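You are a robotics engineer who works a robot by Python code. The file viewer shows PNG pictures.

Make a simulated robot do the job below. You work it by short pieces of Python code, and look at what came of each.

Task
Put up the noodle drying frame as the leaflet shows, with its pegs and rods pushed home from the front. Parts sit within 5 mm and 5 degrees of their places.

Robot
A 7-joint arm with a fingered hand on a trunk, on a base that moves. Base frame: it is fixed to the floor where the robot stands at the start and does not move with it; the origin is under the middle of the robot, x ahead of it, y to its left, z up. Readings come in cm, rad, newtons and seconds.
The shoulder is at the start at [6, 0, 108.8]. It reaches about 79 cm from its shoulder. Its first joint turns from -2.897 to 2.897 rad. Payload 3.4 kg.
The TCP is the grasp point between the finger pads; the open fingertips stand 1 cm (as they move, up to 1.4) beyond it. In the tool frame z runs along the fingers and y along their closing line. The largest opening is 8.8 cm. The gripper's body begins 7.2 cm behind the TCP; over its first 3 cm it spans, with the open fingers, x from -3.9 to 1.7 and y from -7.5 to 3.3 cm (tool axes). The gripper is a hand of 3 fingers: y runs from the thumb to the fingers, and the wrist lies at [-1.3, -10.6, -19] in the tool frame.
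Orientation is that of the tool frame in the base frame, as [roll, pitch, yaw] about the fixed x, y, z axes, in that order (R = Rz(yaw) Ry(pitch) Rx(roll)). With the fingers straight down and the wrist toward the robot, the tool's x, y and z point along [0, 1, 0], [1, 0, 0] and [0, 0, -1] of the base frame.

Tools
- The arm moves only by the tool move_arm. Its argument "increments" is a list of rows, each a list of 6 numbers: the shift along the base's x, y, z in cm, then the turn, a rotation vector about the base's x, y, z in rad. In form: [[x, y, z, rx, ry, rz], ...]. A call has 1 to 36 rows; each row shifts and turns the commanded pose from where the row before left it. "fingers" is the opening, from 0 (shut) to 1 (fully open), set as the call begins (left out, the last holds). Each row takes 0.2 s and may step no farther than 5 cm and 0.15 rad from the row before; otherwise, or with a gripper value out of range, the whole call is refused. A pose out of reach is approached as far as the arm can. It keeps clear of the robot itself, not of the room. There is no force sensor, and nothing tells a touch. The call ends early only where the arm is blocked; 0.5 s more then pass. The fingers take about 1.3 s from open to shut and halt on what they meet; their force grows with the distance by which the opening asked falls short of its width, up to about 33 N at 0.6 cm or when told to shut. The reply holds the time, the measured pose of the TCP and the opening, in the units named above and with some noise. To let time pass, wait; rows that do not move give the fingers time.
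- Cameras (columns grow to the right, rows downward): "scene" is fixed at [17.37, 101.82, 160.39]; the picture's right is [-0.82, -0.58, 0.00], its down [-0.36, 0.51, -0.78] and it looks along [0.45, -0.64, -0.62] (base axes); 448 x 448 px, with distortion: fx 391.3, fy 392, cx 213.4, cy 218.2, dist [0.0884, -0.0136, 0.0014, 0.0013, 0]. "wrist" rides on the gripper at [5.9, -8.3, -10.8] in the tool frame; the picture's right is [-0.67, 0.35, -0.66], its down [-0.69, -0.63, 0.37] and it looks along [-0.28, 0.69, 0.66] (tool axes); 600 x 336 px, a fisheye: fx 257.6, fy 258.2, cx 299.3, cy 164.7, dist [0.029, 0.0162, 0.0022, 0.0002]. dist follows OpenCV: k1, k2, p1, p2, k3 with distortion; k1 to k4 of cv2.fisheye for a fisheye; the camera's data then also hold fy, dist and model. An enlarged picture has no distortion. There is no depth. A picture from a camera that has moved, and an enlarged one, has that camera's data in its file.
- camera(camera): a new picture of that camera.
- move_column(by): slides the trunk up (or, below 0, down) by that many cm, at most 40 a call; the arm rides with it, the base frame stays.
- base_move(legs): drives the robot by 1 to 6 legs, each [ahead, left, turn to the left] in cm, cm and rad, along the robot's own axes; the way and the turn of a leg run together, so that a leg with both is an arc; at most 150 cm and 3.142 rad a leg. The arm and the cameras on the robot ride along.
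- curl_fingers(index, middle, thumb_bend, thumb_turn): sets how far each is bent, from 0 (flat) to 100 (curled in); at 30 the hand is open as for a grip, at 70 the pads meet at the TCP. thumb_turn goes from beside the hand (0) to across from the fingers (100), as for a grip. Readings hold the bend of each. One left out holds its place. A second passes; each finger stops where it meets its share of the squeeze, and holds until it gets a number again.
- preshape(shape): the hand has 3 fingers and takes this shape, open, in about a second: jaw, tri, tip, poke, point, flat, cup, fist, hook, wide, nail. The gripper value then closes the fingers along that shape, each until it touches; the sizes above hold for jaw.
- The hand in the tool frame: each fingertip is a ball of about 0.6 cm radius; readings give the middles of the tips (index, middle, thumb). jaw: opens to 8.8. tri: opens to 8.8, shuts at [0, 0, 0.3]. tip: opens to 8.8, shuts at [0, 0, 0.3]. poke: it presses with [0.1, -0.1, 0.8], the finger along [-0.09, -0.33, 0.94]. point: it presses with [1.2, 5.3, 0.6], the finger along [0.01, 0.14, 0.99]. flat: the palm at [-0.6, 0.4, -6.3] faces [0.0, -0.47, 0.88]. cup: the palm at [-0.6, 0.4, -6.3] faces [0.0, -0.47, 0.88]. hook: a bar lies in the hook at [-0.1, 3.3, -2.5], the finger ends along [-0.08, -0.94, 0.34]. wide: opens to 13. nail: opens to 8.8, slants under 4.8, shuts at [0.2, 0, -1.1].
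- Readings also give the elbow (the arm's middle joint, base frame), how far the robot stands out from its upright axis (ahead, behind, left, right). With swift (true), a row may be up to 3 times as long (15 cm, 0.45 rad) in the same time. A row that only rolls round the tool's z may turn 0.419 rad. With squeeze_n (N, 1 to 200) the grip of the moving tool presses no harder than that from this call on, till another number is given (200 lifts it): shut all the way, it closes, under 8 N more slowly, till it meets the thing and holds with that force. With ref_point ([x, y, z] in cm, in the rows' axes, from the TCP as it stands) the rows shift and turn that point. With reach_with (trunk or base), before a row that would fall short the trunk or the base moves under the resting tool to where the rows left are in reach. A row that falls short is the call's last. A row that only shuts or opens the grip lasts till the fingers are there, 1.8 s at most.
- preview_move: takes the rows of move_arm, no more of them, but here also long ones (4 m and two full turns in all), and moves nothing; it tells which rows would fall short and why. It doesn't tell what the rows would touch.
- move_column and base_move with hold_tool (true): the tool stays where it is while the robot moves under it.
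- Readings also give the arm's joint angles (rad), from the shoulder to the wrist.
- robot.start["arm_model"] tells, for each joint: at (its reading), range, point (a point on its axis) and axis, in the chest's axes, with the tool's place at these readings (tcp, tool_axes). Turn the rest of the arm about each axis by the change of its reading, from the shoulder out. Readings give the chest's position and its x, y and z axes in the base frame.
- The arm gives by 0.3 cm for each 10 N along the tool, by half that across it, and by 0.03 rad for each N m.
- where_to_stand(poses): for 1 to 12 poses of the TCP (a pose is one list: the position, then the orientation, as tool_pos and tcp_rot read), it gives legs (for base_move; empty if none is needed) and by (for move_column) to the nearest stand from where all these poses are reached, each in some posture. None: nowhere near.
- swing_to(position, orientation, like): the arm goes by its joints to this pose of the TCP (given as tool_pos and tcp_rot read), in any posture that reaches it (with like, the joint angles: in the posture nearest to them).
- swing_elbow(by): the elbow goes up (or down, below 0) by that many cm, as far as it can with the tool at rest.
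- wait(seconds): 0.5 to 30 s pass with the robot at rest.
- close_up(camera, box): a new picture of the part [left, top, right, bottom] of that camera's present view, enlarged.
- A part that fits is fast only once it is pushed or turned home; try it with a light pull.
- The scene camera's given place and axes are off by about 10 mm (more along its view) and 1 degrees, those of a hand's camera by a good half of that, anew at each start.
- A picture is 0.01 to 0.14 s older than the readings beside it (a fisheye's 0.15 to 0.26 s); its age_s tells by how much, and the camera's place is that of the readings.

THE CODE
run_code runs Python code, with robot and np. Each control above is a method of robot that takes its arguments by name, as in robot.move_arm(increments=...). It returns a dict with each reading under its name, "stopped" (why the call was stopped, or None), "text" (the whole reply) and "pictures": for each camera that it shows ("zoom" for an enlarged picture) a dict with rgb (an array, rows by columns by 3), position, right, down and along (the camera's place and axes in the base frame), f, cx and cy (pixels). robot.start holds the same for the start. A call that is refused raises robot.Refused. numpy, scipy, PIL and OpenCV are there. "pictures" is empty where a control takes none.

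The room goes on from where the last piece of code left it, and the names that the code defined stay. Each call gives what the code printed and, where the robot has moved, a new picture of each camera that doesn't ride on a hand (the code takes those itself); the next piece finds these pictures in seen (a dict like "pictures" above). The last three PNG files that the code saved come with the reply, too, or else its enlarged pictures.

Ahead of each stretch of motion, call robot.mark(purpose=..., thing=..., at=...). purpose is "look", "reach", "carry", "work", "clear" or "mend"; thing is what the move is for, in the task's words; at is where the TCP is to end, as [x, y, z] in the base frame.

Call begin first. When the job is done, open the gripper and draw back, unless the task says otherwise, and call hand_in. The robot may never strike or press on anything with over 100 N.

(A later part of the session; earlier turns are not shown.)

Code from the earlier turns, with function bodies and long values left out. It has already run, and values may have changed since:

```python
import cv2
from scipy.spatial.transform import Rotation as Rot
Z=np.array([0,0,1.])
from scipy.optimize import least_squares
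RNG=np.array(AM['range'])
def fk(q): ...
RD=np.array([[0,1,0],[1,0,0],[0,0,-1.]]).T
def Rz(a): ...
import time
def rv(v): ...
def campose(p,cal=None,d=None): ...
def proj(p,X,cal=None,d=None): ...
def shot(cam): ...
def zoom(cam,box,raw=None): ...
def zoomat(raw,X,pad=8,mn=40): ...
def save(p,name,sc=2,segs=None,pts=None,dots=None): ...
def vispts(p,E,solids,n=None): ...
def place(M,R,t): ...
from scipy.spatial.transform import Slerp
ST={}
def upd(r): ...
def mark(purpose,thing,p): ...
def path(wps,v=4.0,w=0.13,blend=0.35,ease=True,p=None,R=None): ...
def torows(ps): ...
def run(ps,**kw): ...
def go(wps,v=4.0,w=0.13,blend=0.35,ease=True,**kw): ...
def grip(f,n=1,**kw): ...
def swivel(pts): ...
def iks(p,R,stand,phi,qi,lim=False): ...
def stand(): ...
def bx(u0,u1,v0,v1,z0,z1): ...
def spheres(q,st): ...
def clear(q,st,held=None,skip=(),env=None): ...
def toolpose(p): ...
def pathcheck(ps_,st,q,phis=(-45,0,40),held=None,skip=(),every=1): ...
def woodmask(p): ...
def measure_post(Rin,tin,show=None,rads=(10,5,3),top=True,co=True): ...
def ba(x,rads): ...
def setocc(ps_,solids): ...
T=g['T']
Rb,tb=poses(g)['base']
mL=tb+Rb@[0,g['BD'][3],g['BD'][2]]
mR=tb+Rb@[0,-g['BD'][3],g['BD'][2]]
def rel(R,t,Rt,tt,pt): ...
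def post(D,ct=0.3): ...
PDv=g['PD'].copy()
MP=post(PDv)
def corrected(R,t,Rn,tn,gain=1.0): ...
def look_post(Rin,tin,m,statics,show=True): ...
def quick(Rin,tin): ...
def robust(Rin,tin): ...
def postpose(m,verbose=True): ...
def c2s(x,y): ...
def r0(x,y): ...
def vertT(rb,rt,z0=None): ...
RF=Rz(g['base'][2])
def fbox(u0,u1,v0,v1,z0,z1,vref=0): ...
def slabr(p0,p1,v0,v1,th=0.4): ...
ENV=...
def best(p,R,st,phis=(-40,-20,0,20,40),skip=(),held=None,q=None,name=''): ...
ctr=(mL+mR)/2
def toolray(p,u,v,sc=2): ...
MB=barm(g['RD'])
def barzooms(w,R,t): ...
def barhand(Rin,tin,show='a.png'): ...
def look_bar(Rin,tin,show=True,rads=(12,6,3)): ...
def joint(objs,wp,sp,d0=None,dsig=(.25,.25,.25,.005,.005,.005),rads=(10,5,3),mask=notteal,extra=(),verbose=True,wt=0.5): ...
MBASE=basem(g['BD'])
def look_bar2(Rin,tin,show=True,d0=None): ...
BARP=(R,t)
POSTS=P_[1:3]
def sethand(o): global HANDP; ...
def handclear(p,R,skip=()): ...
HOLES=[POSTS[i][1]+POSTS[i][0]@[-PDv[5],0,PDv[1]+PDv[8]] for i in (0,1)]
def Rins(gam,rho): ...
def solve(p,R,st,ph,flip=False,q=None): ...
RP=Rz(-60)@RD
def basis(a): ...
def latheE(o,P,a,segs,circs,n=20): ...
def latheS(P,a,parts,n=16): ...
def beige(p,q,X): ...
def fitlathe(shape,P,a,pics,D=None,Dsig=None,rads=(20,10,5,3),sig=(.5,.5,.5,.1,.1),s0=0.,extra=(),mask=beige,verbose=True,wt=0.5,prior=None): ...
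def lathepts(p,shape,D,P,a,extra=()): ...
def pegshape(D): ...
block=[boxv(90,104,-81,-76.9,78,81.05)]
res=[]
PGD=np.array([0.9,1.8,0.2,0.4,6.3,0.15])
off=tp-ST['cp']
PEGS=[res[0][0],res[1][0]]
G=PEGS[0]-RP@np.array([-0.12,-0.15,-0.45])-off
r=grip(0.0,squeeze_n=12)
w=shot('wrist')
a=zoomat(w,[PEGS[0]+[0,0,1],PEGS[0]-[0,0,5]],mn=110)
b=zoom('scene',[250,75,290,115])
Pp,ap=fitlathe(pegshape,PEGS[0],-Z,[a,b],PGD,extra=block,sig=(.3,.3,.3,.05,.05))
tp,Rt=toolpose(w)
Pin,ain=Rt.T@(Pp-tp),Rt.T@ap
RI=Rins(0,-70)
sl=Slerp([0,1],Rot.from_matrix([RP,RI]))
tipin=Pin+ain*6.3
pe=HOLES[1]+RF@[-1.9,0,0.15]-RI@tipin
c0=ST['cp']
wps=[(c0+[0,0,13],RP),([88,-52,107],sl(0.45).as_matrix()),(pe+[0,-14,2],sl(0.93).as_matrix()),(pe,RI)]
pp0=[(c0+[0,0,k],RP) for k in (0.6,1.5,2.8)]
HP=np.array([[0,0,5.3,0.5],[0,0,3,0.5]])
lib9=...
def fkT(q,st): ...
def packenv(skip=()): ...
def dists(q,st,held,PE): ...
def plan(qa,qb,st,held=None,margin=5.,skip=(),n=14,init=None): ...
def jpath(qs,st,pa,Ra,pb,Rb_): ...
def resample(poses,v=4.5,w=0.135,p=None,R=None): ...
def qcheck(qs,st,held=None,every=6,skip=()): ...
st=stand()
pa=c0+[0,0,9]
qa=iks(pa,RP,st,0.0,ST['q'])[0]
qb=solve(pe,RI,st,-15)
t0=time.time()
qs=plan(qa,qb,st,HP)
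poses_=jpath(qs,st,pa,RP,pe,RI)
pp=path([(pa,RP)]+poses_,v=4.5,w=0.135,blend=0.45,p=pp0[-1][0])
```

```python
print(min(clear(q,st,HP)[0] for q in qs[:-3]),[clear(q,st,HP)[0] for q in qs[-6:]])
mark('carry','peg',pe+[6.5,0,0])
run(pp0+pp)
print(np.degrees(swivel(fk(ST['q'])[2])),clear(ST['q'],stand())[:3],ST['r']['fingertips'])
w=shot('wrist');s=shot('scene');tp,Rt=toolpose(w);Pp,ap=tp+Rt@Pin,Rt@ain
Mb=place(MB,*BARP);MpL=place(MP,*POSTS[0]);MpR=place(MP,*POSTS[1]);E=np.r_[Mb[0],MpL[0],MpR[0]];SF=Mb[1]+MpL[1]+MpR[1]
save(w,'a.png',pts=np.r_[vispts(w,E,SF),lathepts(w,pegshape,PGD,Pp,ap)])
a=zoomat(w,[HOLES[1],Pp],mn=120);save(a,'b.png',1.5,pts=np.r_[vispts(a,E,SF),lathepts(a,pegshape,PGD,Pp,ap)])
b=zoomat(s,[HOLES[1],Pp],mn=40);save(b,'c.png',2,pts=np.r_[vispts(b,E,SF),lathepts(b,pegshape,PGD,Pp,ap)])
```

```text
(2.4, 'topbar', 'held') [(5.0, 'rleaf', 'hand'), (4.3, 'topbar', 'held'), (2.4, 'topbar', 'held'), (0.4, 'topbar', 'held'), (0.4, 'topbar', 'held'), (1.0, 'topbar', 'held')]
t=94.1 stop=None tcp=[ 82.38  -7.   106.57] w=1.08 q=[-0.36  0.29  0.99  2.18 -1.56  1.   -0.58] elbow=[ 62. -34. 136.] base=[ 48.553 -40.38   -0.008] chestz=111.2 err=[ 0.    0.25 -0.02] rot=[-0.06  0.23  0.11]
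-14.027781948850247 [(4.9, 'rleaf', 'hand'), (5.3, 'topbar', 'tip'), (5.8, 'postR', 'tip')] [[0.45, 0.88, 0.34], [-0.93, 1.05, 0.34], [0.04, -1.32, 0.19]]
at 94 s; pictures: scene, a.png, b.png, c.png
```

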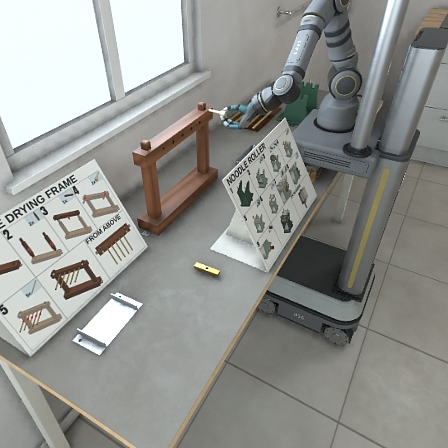

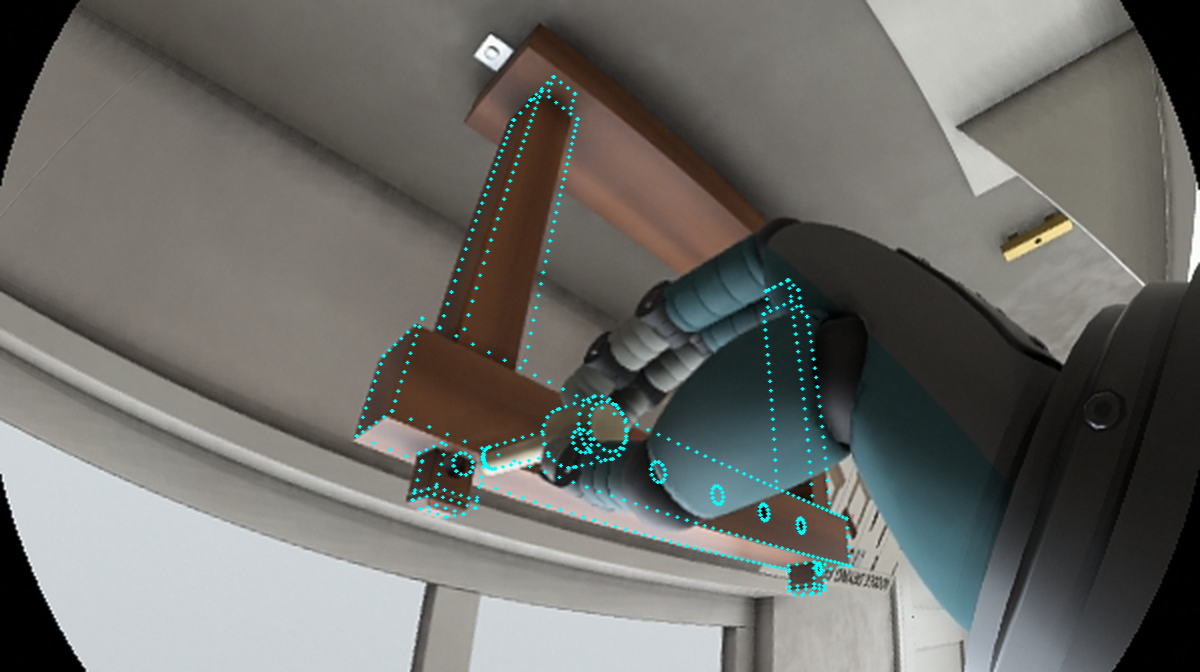

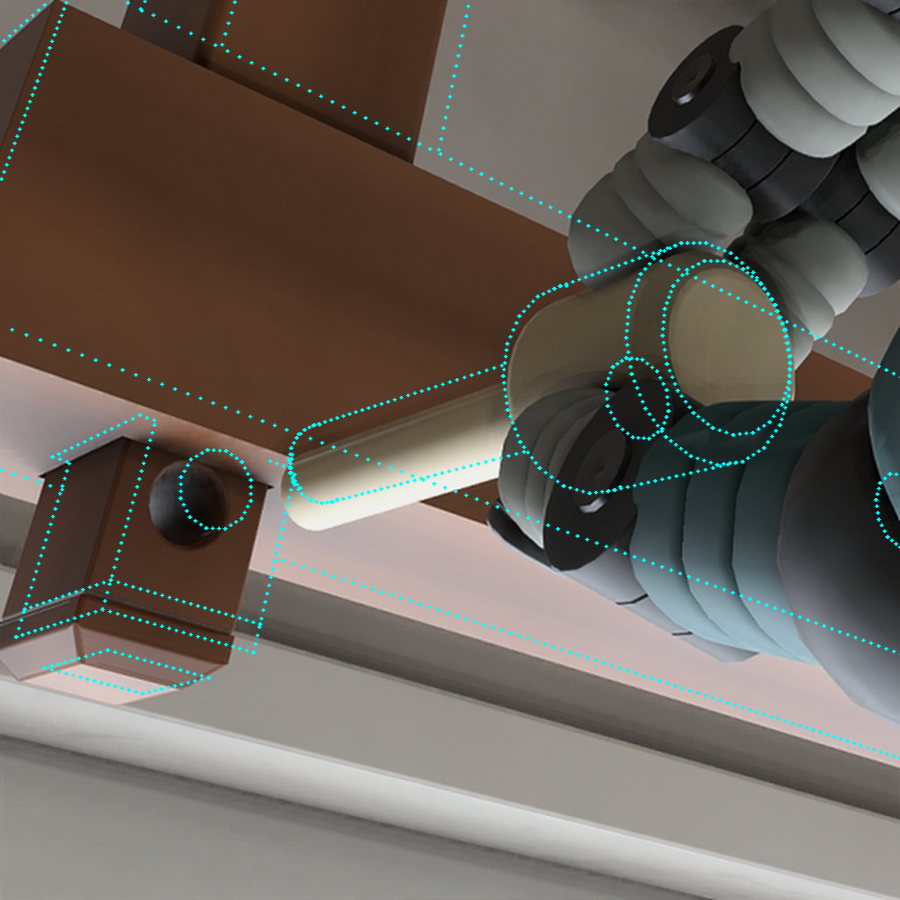

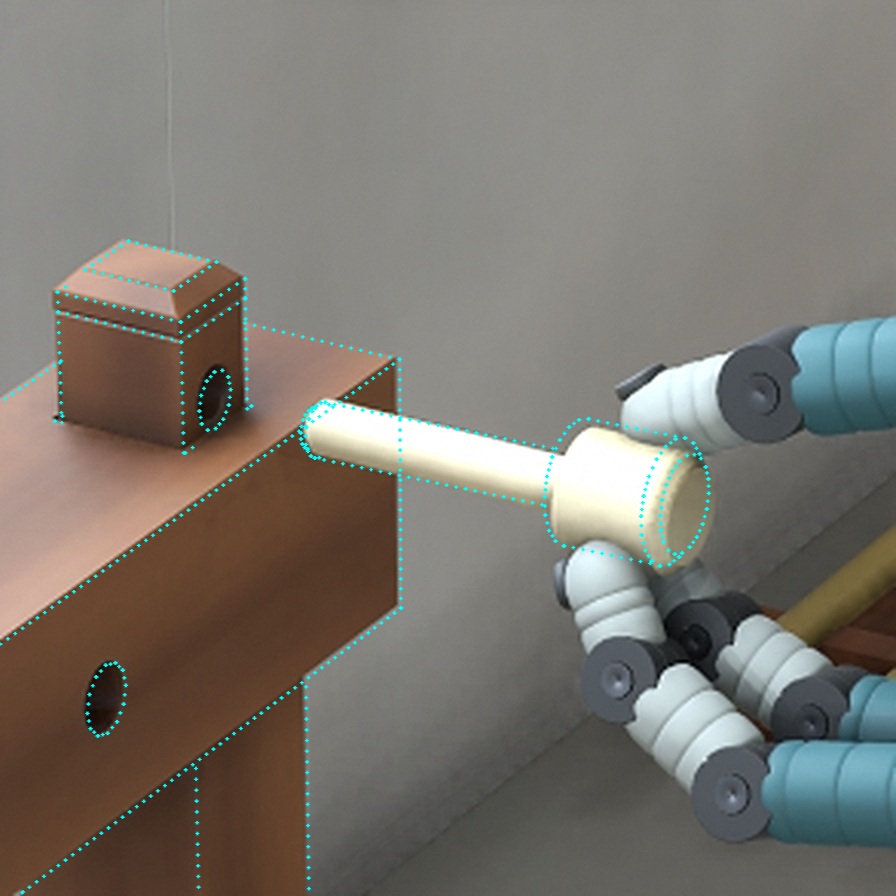

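```python
def frame_objs(free=True):
    return [dict(M=MB,R=BARP[0],t=BARP[1],c=np.array([0,0,2.]),sig=(.2,.1,.03,.003,.008,.008) if free else None),
            dict(M=MP,R=POSTS[0][0],t=POSTS[0][1],c=np.zeros(3),sig=(.02,.02,.02,.005,.008,.004) if free else None),
            dict(M=MP,R=POSTS[1][0],t=POSTS[1][1],c=np.zeros(3),sig=(.02,.02,.02,.005,.008,.004) if free else None),dict(M=MBASE,R=Rb,t=tb)]
def woodnear(p,q,X):
    if '_wd' not in p:
        im=cv2.GaussianBlur(p['rgb'],(3,3),0).astype(float);m=((im[...,0]>im[...,2]*1.12+3)&(im[...,0]>im[...,1]*1.13)).astype(np.uint8)
        p['_wd']=cv2.dilate(cv2.erode(m,np.ones((3,3),np.uint8)),np.ones((25,25),np.uint8))
    return p['_wd'][np.clip(q[:,1].astype(int),0,p['rgb'].shape[0]-1),np.clip(q[:,0].astype(int),0,p['rgb'].shape[1]-1)]>0
def handsolids(w):
    """rough hand + arm-free occluders for the wrist view, in world"""
    return []
def look_frame(w,s,target,d0=None,extra=(),rads=(24,14,8,4,3),more=()):
    global BARP,POSTS,SF,EF
    if d0 is not None: w['d']=d0
    H_,W_=w['rgb'].shape[:2];wp=[zoomat(w,[target],mn=70),zoomat(w,[target],mn=150)]
    for X in [mR+[0,0,1],mL+[0,0,1],mL+[0,0,23],mR+[0,0,23]]+list(more):
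        q=proj(w,X)[0];o,Rc=campose(w)
        if 30<q[0]<W_-60 and 10<q[1]<H_-10 and (X-o)@Rc[:,2]>3 and np.linalg.norm(X-target)>5: wp.append(zoomat(w,[X],mn=80))
    sp=[zoomat(s,[target],mn=36),zoomat(s,[mL+[0,0,22]],mn=55),zoomat(s,[mR+[0,0,22]],mn=50)]
    objs=frame_objs(False);_,d=joint(objs,wp,[],d0=w.get('d'),rads=rads[:2],mask=woodnear,extra=extra,verbose=False)
    objs=frame_objs();P_,d=joint(objs,wp,sp,d0=d,rads=rads[2:],mask=woodnear,extra=extra);w['d']=d
    BARP=P_[0];POSTS=P_[1:3];Ms=[place(o['M'],*q) for o,q in zip(objs,P_)];EF=np.concatenate([m[0] for m in Ms]);SF=sum([m[1] for m in Ms],[])
    print('  bar',(Rb.T@(BARP[1]-ctr)).round(2),np.degrees(Rot.from_matrix(Rb.T@BARP[0]).as_rotvec()).round(2))
    return d,wp,sp
def hole_peg(i): return POSTS[i][1]+POSTS[i][0]@[-PDv[5],0,PDv[1]+PDv[8]]
def nomask(p,q,X): return np.ones(len(q),bool)
def look_peg(i,Pin,ain,d0=None,fitD=False):
    global PGD
    w=shot('wrist');s=shot('scene')
    d,wp,sp=look_frame(w,s,hole_peg(i),d0);h=hole_peg(i)
    tp,Rt=toolpose(w);Pp,ap=tp+Rt@Pin,Rt@ain
    a=zoomat(w,[h,Pp,Pp+ap*6.3],pad=18,mn=70);a['d']=d;b=zoomat(s,[h,Pp],mn=36)
    Pp,ap=fitlathe(pegshape,Pp,ap,[a,b],PGD,extra=SF,sig=(.15,.15,.15,.08,.08),s0=0.9,mask=None,rads=(14,8,4,3))
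    if fitD: Pp,ap,PGD=fitlathe(pegshape,Pp,ap,[a,b],PGD,Dsig=[.001,.001,.001,.02,.2,.05],extra=SF,s0=0.9,mask=None,rads=(10,5,3));print(PGD)
    Rh=POSTS[i][0];tipw=Pp+ap*PGD[4];al=Rh.T@ap
    print('  tip rel hole',(Rh.T@(tipw-h)).round(2),'head top',(Rh.T@(Pp-h)).round(2),'axis yaw %.1f pitch %.1f'%(np.degrees(al[1]),np.degrees(al[2])))
    for p,n,sc in((a,'b.png',1.4),(b,'c.png',1.8)): save(p,n,sc,pts=np.r_[vispts(p,EF,SF+latheS(Pp,ap,pegshape(PGD)[2])),lathepts(p,pegshape,PGD,Pp,ap,SF)])
    tp,Rt=toolpose(w);return Pp,ap,Rt.T@(Pp-tp),Rt.T@ap,d,h
upd(robot.wait(seconds=0.5))
Pp,ap,Pin,ain,d,h=look_peg(1,Pin,ain,fitD=True);print(Pin,ain)
```

```text
joint n [397, 312, 501, 2, 464, 330, 342, 389] med 0.17 d [-0.34  0.27 -0.19] [-0.12 -0.16 -0.01]
  bar [-0.07  0.   19.99] [ 0.01 -0.16  0.07]
lathe n [274, 165] med 0.30 shift [-0.04  0.02  0.1 ] tilt 2.4 sd [0.01 0.01 0.01]
lathe n [274, 169] med 0.23 shift [-0.01 -0.    0.  ] tilt 0.5 sd [0.01 0.01 0.01]
[0.9   1.8   0.2   0.4   6.374 0.14 ]
  tip rel hole [-2.01  0.4   0.14] head top [-8.38  0.56  0.16] axis yaw -1.5 pitch -0.2
[-0.243 -0.179 -0.623] [ 0.025 -0.008  1.   ]
at 95 s; pictures: scene, b.png, c.png
```

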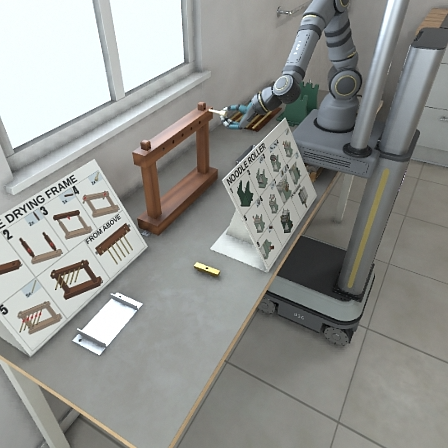

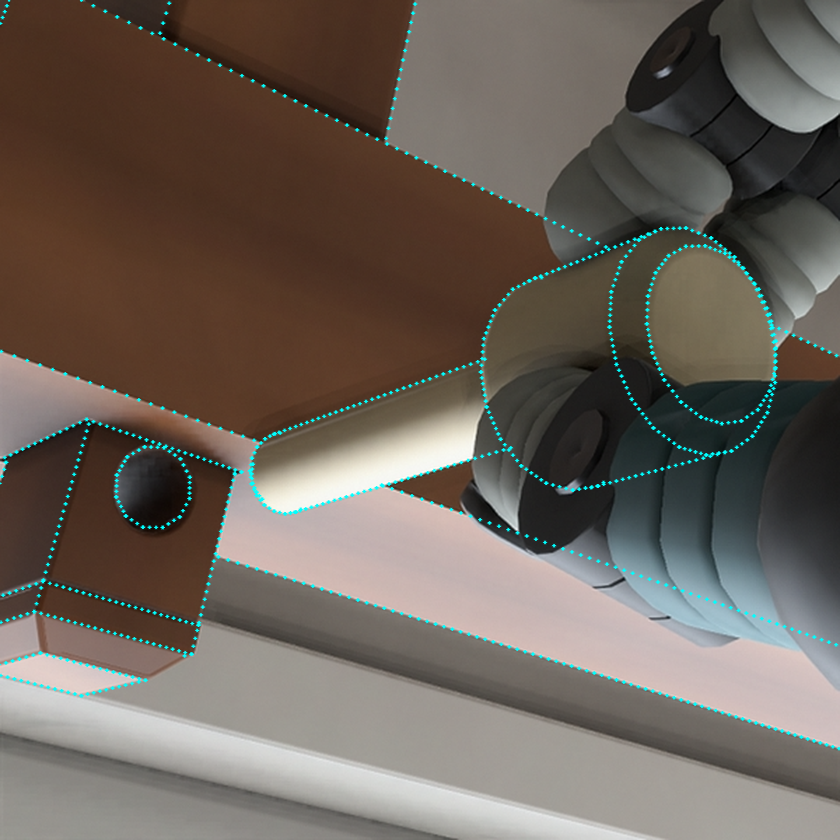

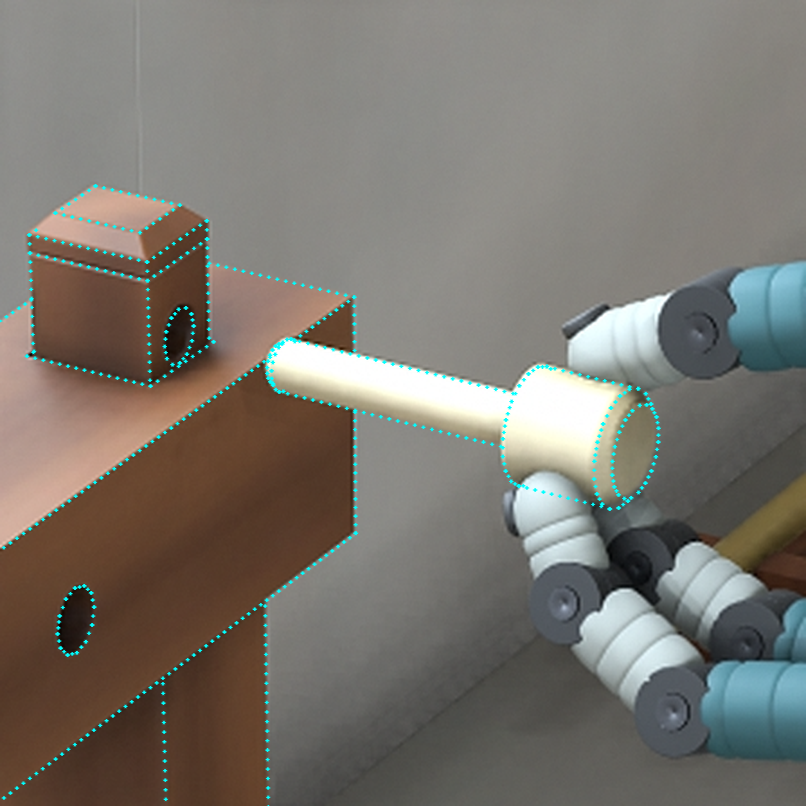

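```python
def align(tipw,ap,tgt,axis,rot=1.0):
    c=np.cross(ap,axis);dR=rv(c/(np.linalg.norm(c)+1e-12)*np.arcsin(min(1,np.linalg.norm(c)))*rot)
    return tgt+dR@(ST['cp']-tipw),dR@ST['cR']
AXU=RF@np.array([1.,0,0])
p1,R1=align(Pp+ap*PGD[4],ap,h-AXU*0.3+[0,0,0.03],AXU)
pm,_=align(Pp+ap*PGD[4],ap,h-AXU*1.4+[0,0,0.08],AXU)
mark('work','peg',p1+AXU*3.7)
run([(pm,R1),((pm+p1)/2,R1),(p1,R1),(p1,R1),(p1,R1)])
Pp,ap,Pin,ain,d,h=look_peg(1,Pin,ain,d0=None);print(Pin,ain)
```

```text
t=96.5 stop=None tcp=[ 84.11  -7.67 106.43] w=1.07 q=[-0.32  0.26  0.97  2.19 -1.6   0.93 -0.59] elbow=[ 62. -35. 136.] base=[ 48.553 -40.38   -0.008] chestz=111.2 err=[ 0.03  0.12 -0.04] rot=[-0.12  0.4  -0.15]
joint n [389, 317, 497, 0, 481, 335, 341, 388] med 0.16 d [-0.19  0.21 -0.17] [-0.09 -0.17 -0.02]
  bar [-0.07 -0.01 19.99] [-0.   -0.13  0.11]
lathe n [300, 173] med 0.32 shift [-0.   -0.02  0.  ] tilt 0.1 sd [0.01 0.01 0.01]
  tip rel hole [-0.39  0.02  0.07] head top [-6.77  0.1   0.1 ] axis yaw -0.6 pitch -0.2
[-0.227 -0.191 -0.627] [ 0.023 -0.007  1.   ]
at 96 s; pictures: scene, b.png, c.png
```

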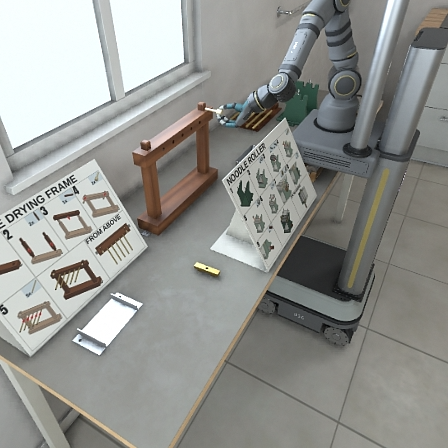

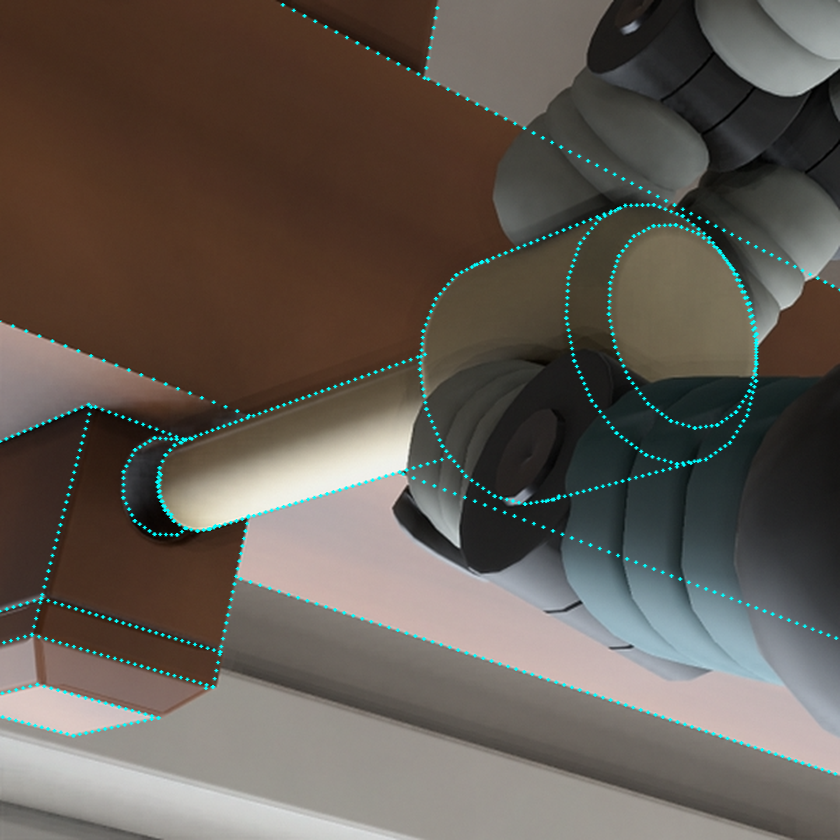

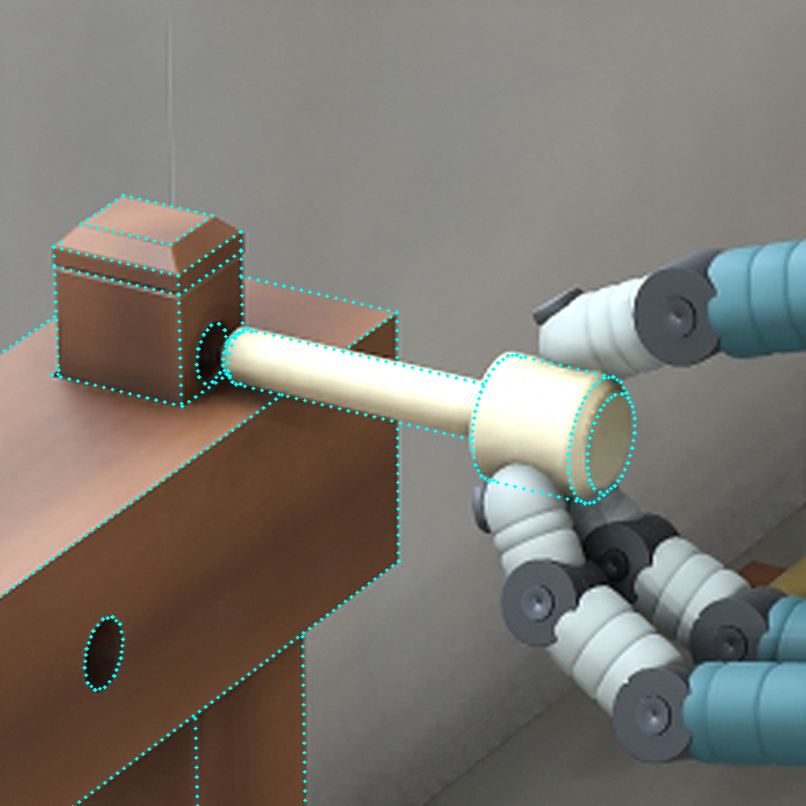

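```python
p2=ST['cp']+[0,-0.03,-0.03];R1=ST['cR']
run([(p2+AXU*k,R1) for k in (0.3,0.6,0.9,1.2)])
Pp,ap,Pin,ain,d,h=look_peg(1,Pin,ain,d0=None);print(Pin,ain)
```

```text
t=97.6 stop=None tcp=[ 85.31  -7.82 106.42] w=1.08 q=[-0.3   0.27  0.95  2.18 -1.62  0.91 -0.6 ] elbow=[ 62. -35. 136.] base=[ 48.553 -40.38   -0.008] chestz=111.2 err=[ 0.03  0.01 -0.02] rot=[-0.18  0.4   0.08]
joint n [382, 331, 496, 0, 487, 331, 341, 388] med 0.23 d [-0.79  0.17 -0.38] [-0.08 -0.55 -0.2 ]
  bar [-0.05 -0.04 19.99] [0.05 0.01 0.31]
lathe n [288, 120] med 0.29 shift [-0.01  0.   -0.  ] tilt 1.4 sd [0.02 0.01 0.01]
  tip rel hole [ 0.29 -0.03  0.08] head top [-6.08 -0.06  0.01] axis yaw 0.3 pitch 0.6
[-0.205 -0.194 -0.636] [-0.001 -0.003  1.   ]
at 98 s; pictures: scene, b.png, c.png
```

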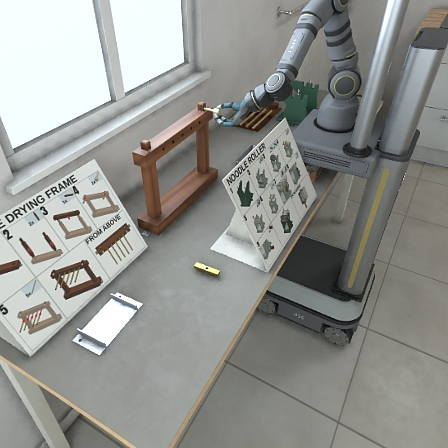

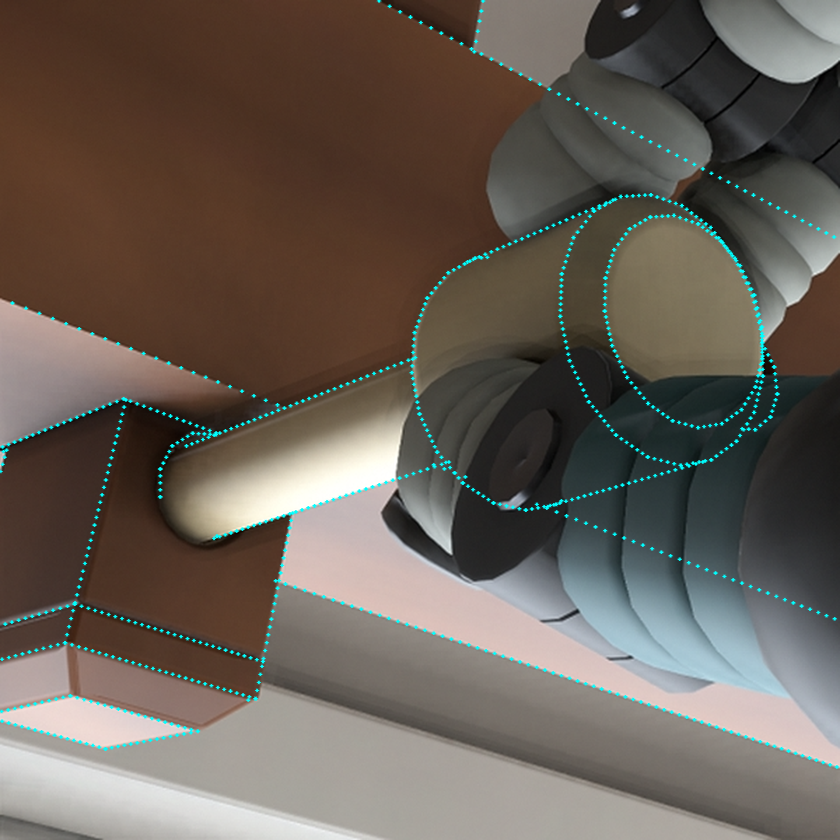

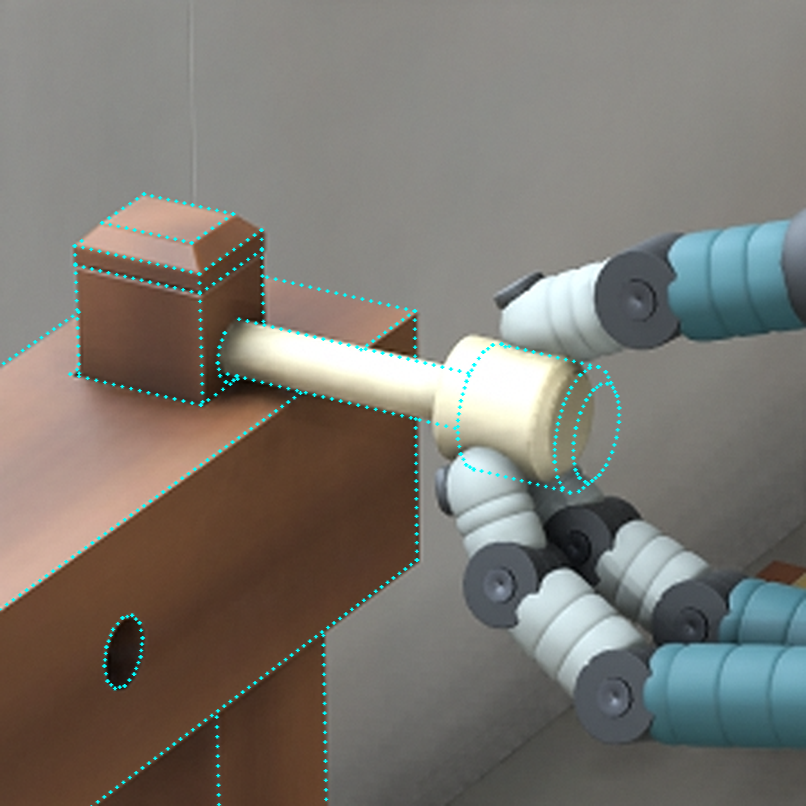

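```python
p3=ST['cp']
run([(p3+AXU*k,R1) for k in (0.6,1.3,2.0,2.5,2.9,3.2,3.2,3.2)])
Pp,ap,Pin,ain,d,h=look_peg(1,Pin,ain,d0=np.array([-.5,0.2,-.15,0,0,0]));print(Pin,ain)
```

```text
t=99.3 stop=None tcp=[ 88.4   -7.85 106.39] w=1.08 q=[-0.27  0.31  0.9   2.13 -1.67  0.86 -0.64] elbow=[ 63. -35. 135.] base=[ 48.553 -40.38   -0.008] chestz=111.2 err=[-0.08  0.03 -0.05] rot=[-0.06  0.35  0.01]
joint n [358, 297, 475, 29, 419, 283, 344, 350] med 0.21 d [-0.2   0.2  -0.22] [-0.01  0.08 -0.04]
  bar [ 0.19 -0.09 20.01] [0.03 0.8  0.66]
lathe n [214, 127] med 0.29 shift [-0.    0.01  0.01] tilt 0.3 sd [0.01 0.01 0.01]
  tip rel hole [ 3.43 -0.01  0.1 ] head top [-2.94 -0.06  0.01] axis yaw 0.5 pitch 0.8
[-0.217 -0.198 -0.64 ] [-0.005 -0.     1.   ]
at 99 s; pictures: scene, b.png, c.png
```

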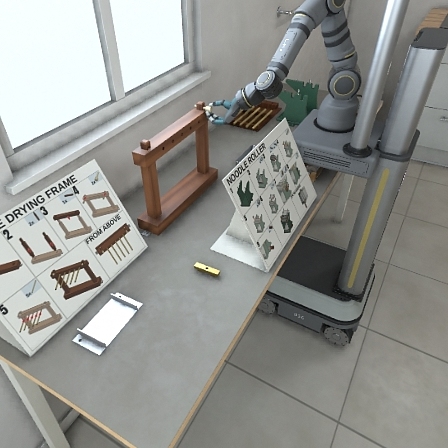

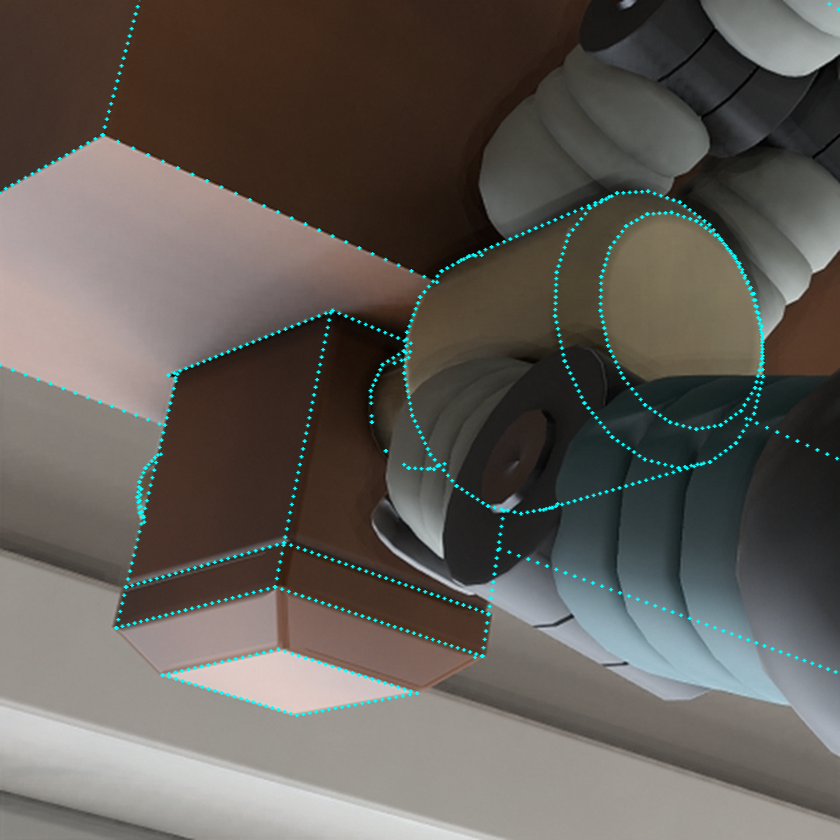

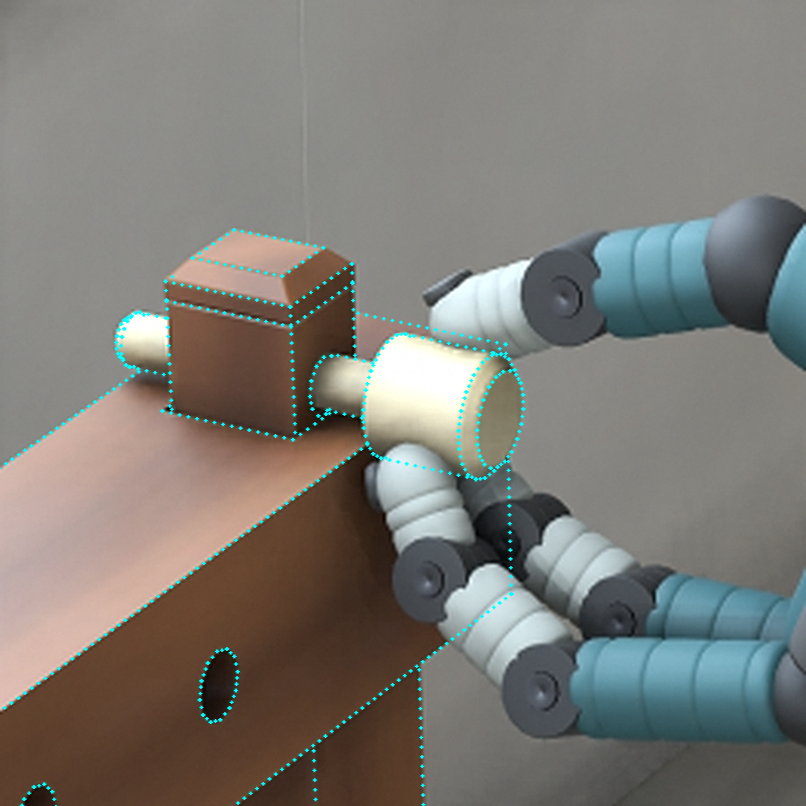

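```python
p4=ST['cp']
run([(p4+AXU*k,R1) for k in (0.3,0.6,0.6,0.6)])
Pp,ap,Pin,ain,d,h=look_peg(1,Pin,ain,d0=np.array([-.2,0.2,-.15,0,0,0]));print(Pin,ain)
run([(p4+AXU*k,R1) for k in (0.1,-0.4,-0.8,-0.8,-0.8)])
Pp,ap,Pin,ain,d,h=look_peg(1,Pin,ain,d0=np.array([-.2,0.2,-.15,0,0,0]));print(Pin,ain)
```

```text
t=100.2 stop=None tcp=[ 88.73  -7.82 106.52] w=1.12 q=[-0.27  0.32  0.9   2.12 -1.67  0.86 -0.65] elbow=[ 64. -35. 135.] base=[ 48.543 -40.379  -0.008] chestz=111.2 err=[-0.36  0.07  0.08] rot=[-0.06  0.35  0.01]
joint n [366, 303, 464, 36, 396, 279, 352, 349] med 0.21 d [-0.24  0.13 -0.14] [-0.04 -0.1  -0.06]
  bar [ 0.41 -0.06 20.01] [0.03 1.41 0.59]
lathe n [216, 128] med 0.27 shift [-0.05 -0.    0.02] tilt 1.6 sd [0.01 0.01 0.01]
  tip rel hole [ 3.47 -0.05  0.04] head top [-2.9  -0.02  0.03] axis yaw -0.3 pitch 0.1
[-0.242 -0.229 -0.69 ] [0.018 0.015 1.   ]
t=101.3 stop=None tcp=[ 87.63  -7.89 106.46] w=1.11 q=[-0.28  0.3   0.91  2.15 -1.65  0.87 -0.63] elbow=[ 63. -35. 135.] base=[ 48.553 -40.38   -0.008] chestz=111.1 err=[-0.06 -0.02  0.02] rot=[-0.12  0.46 -0.13]
joint n [392, 289, 475, 24, 432, 287, 339, 361] med 0.21 d [-0.19  0.09 -0.21] [-0.08 -0.03  0.  ]
  bar [-0.05 -0.05 20.  ] [-0.02 -0.05  0.1 ]
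lathe n [211, 129] med 0.53 shift [ 0.03 -0.03  0.01] tilt 0.7 sd [0.01 0.01 0.01]
  tip rel hole [ 3.14 -0.06  0.05] head top [-3.23 -0.08  0.16] axis yaw 0.2 pitch -1.0
[-0.206 -0.242 -0.661] [0.008 0.01  1.   ]
at 101 s; pictures: scene, b.png, c.png
```

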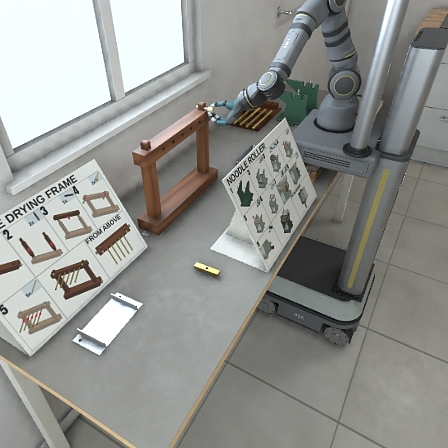

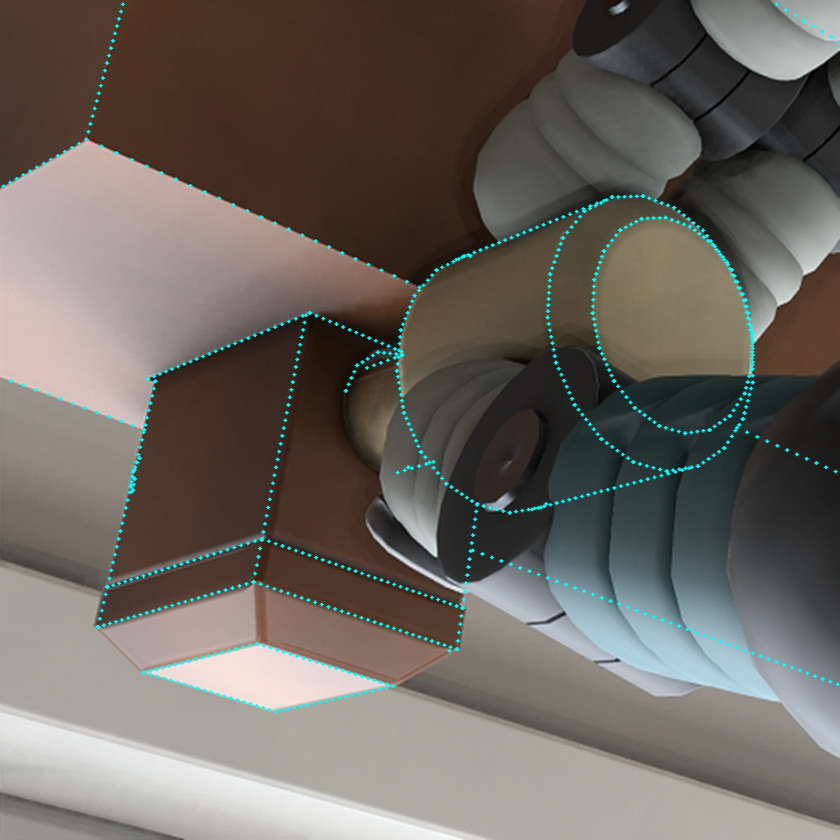

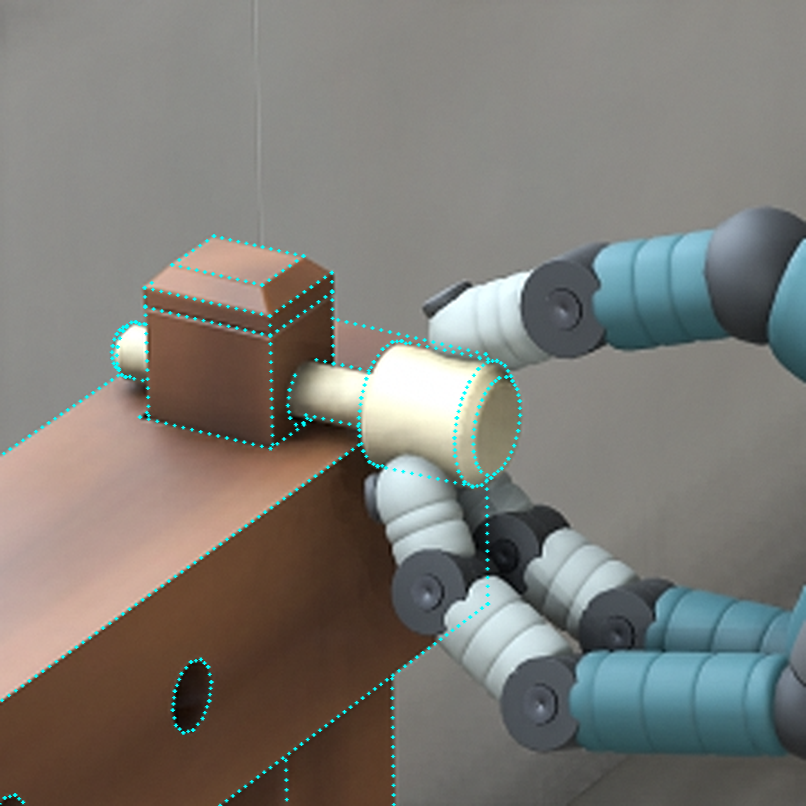

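```python
p5=ST['cp']+AXU*0.5+[0,0.03,-0.05]
mark('work','peg',p5)
run([(ST['cp']+AXU*0.25,R1),(p5,R1),(p5,R1)])
mark('clear','peg',p5-AXU*4)
r=grip(0.42)
go([(p5-AXU*4,R1)],v=2)
def seat_peg(i):
    s=shot('scene');h=hole_peg(i);b=zoomat(s,[h,h-AXU*3],mn=32)
    Rh=POSTS[i][0];P0=h-AXU*2.93
    Pp,ap=fitlathe(pegshape,P0,AXU,[b],PGD,extra=SF,sig=(.5,.02,.05,.02,.02),s0=3.5,mask=None,rads=(10,6,3))
    print('head top rel bar face',(BARP[0].T@(Pp-BARP[1])+[2.2,0,0]).round(2))
    save(b,'c.png',1.8,pts=np.r_[vispts(b,EF,SF+latheS(Pp,ap,pegshape(PGD)[2])),lathepts(b,pegshape,PGD,Pp,ap,SF)]);return Pp,ap
w=shot('wrist');s=shot('scene');d,_,_=look_frame(w,s,hole_peg(1));PEGR=seat_peg(1)
```

```text
t=102.1 stop=None tcp=[ 88.1   -7.89 106.27] w=1.11 q=[-0.28  0.31  0.9   2.14 -1.66  0.87 -0.64] elbow=[ 64. -35. 135.] base=[ 48.553 -40.38   -0.008] chestz=111.1 err=[-0.09 -0.04 -0.12] rot=[-0.12  0.35  0.12]
t=103.6 stop=None tcp=[ 88.12  -7.9  106.27] w=3.61 q=[-0.28  0.31  0.9   2.14 -1.66  0.87 -0.64] elbow=[ 64. -35. 135.] base=[ 48.553 -40.38   -0.008] chestz=111.1 err=[-0.07 -0.05 -0.12] rot=[-0.12  0.35  0.12]
t=104.9 stop=None tcp=[ 84.2   -7.86 106.26] w=3.64 q=[-0.29  0.26  1.    2.2  -1.6   0.93 -0.59] elbow=[ 62. -35. 136.] base=[ 48.553 -40.38   -0.008] chestz=111.1 err=[ 0.02 -0.07 -0.13] rot=[-0.12  0.35  0.12]
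joint n [349, 325, 498, 0, 467, 320, 341, 379] med 0.17 d [-0.33  0.13 -0.21] [ 0.05 -0.1   0.1 ]
  bar [-0.03 -0.03 20.  ] [-0.01 -0.1   0.1 ]
lathe n [143] med 0.15 shift [-0.04  0.   -0.01] tilt 1.6 sd [0.03 0.02 0.02]
head top rel bar face [ -1.84 -15.02   4.34]
at 105 s; pictures: scene, c.png
```

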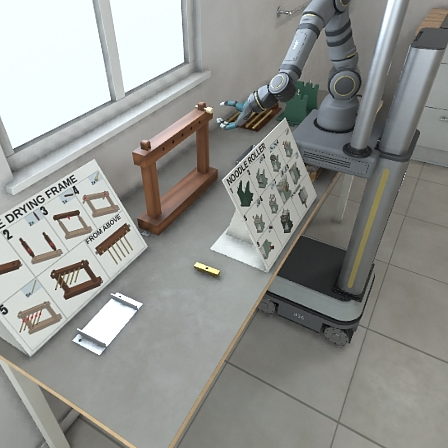

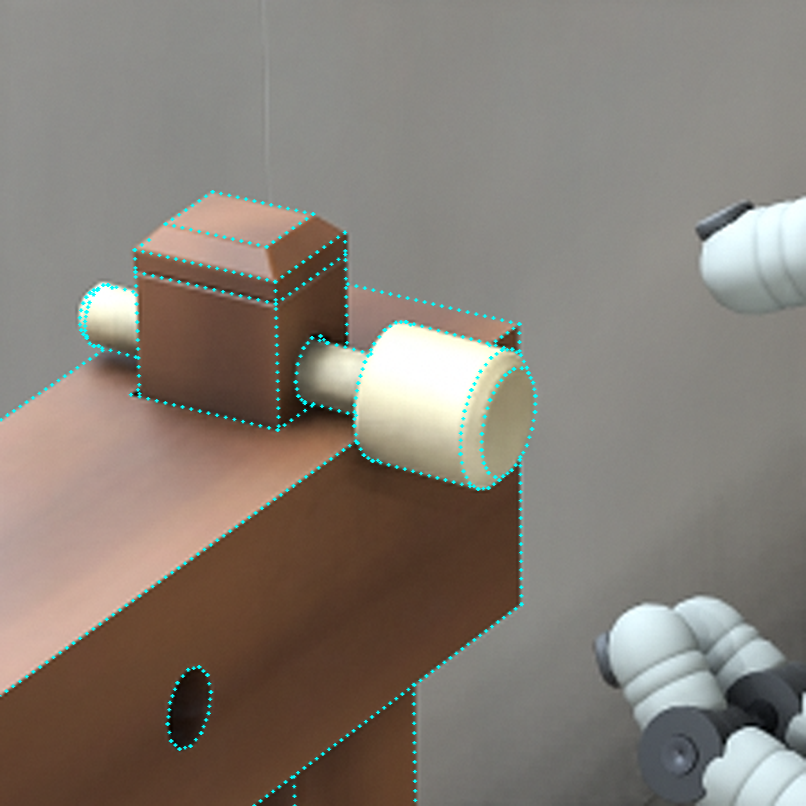

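```python
ENV['pegR']=bx(87.1,89.2,-8.4,-6.4,105.4,107.4)
ENV['tray']=bx(89.3,105.5,-82,-51.5,T,81.1)
st=stand();sethand(3.6)
RP2=Rz(-20)@RD
off=np.array([0.08,-0.12,0.3])
G2=PEGS[1]-RP2@np.array([-0.15,-0.15,-0.45])-off
pb=G2+[0,0,4];pb2=G2+[-0.5,0,9]
qb=solve(pb2,RP2,st,0);print(qb)
qs=plan(ST['q'],qb,st,None,margin=5)
qcheck(qs,st)
pp=path(jpath(qs,st,ST['cp'],ST['cR'],pb2,RP2)+[(pb,RP2)],v=4.6,w=0.14,blend=0.45);print(len(pp),min(clear(q,st)[0] for q in qs))
print(robot.preview_move(increments=torows(pp+[(G2,RP2)])[:36])['text'])
```

```text
[ 0.79   0.869 -0.     1.233  0.564  0.511 -0.871]
[ 84.  -8. 106.] [-0.3  0.3  1.   2.2 -1.6  0.9 -0.6] sw-13 (1.9, 'pegR', 'tip')
[ 85. -14. 103.] [-0.2  0.2  1.   2.2 -1.4  0.9 -0.6] sw-11 (3.4, 'topbar', 'tip')
[ 86. -21. 101.] [-0.2  0.2  0.9  2.2 -1.2  0.9 -0.7] sw-11 (7.1, 'topbar', 'finger')
[ 88. -27. 100.] [-0.   0.3  0.8  2.1 -1.   0.9 -0.7] sw-11 (8.0, 'topbar', 'hand')
[ 90. -34.  98.] [ 0.1  0.3  0.6  2.  -0.8  0.9 -0.7] sw-11 (11.4, 'topbar', 'wrist')
[ 92. -41.  97.] [ 0.2  0.4  0.5  1.9 -0.6  0.9 -0.7] sw-10 (11.3, 'sill', 'hand')
[ 94. -48.  96.] [ 0.4  0.4  0.4  1.8 -0.4  0.9 -0.8] sw-9 (7.7, 'sill', 'hand')
[ 96. -56.  96.] [ 0.5  0.5  0.2  1.6 -0.2  0.9 -0.8] sw-7 (7.1, 'wall', 'wrist')
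[ 97. -65.  95.] [ 0.6  0.6  0.1  1.5  0.1  0.8 -0.8] sw-4 (6.1, 'wall', 'hand')
[ 98. -73.  94.] [ 0.7  0.8  0.   1.4  0.3  0.7 -0.8] sw-2 (5.4, 'wall', 'finger')
[100. -79.  93.] [ 0.8  0.9 -0.   1.2  0.6  0.5 -0.9] sw-0 (4.0, 'wall', 'finger')
29 (1.9, 'pegR', 'tip')
every row is in reach
fingertips at the last pose, as now bent (base frame): [[110.5, -69.3, 84.2], [110.2, -70.7, 84.2], [105.6, -68.6, 84.1]]
at 105 s; pictures: scene
```

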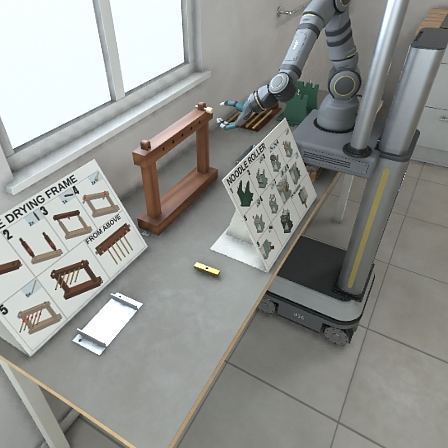

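```python
mark('reach','peg',G2)
run(pp+[pp[-1]])
print(np.degrees(swivel(fk(ST['q'])[2])),clear(ST['q'],stand())[:3])
w=shot('wrist');s=shot('scene');wQ=zoomat(w,[PEGS[1]+[0,0,1],PEGS[1]-[0,0,6]],mn=90);zp=zoom('scene',[250,82,284,116])
Pq,aq=fitlathe(pegshape,PEGS[1],-Z,[wQ,zp],PGD,extra=block,rads=(30,15,8,3),sig=(.3,.3,.2,.02,.02));print(Pq,aq)
save(wQ,'b.png',1.2,pts=lathepts(wQ,pegshape,PGD,Pq,aq,block));save(w,'a.png',2);wH=w
tp,Rt=toolpose(w);print('tool by cam',tp,'read',ST['p'],'cmd',ST['cp'])
```

```text
t=112.2 stop=None tcp=[100.95 -79.45  88.53] w=3.64 q=[ 1.04  1.06  0.43  1.16 -0.07  0.4  -0.53] elbow=[ 68. -60. 121.] base=[ 48.553 -40.38   -0.008] chestz=111.1 err=[ 0.09 -0.21  0.05] rot=[-0.16 -0.28  0.13]
-21.250669911553178 [(3.3, 'wall', 'finger'), (6.3, 'tray', 'tip'), (7.2, 'g1h', 'cam')]
lathe n [280, 88] med 0.42 shift [ 0.06 -0.03  0.02] tilt 0.0 sd [0.01 0.02 0.03]
[100.808 -79.475  85.25 ] [ 0.001  0.    -1.   ]
tool by cam [100.987 -79.482  88.489] read [100.95  -79.451  88.53 ] cmd [100.863 -79.239  88.477]
at 112 s; pictures: scene, b.png, a.png
```

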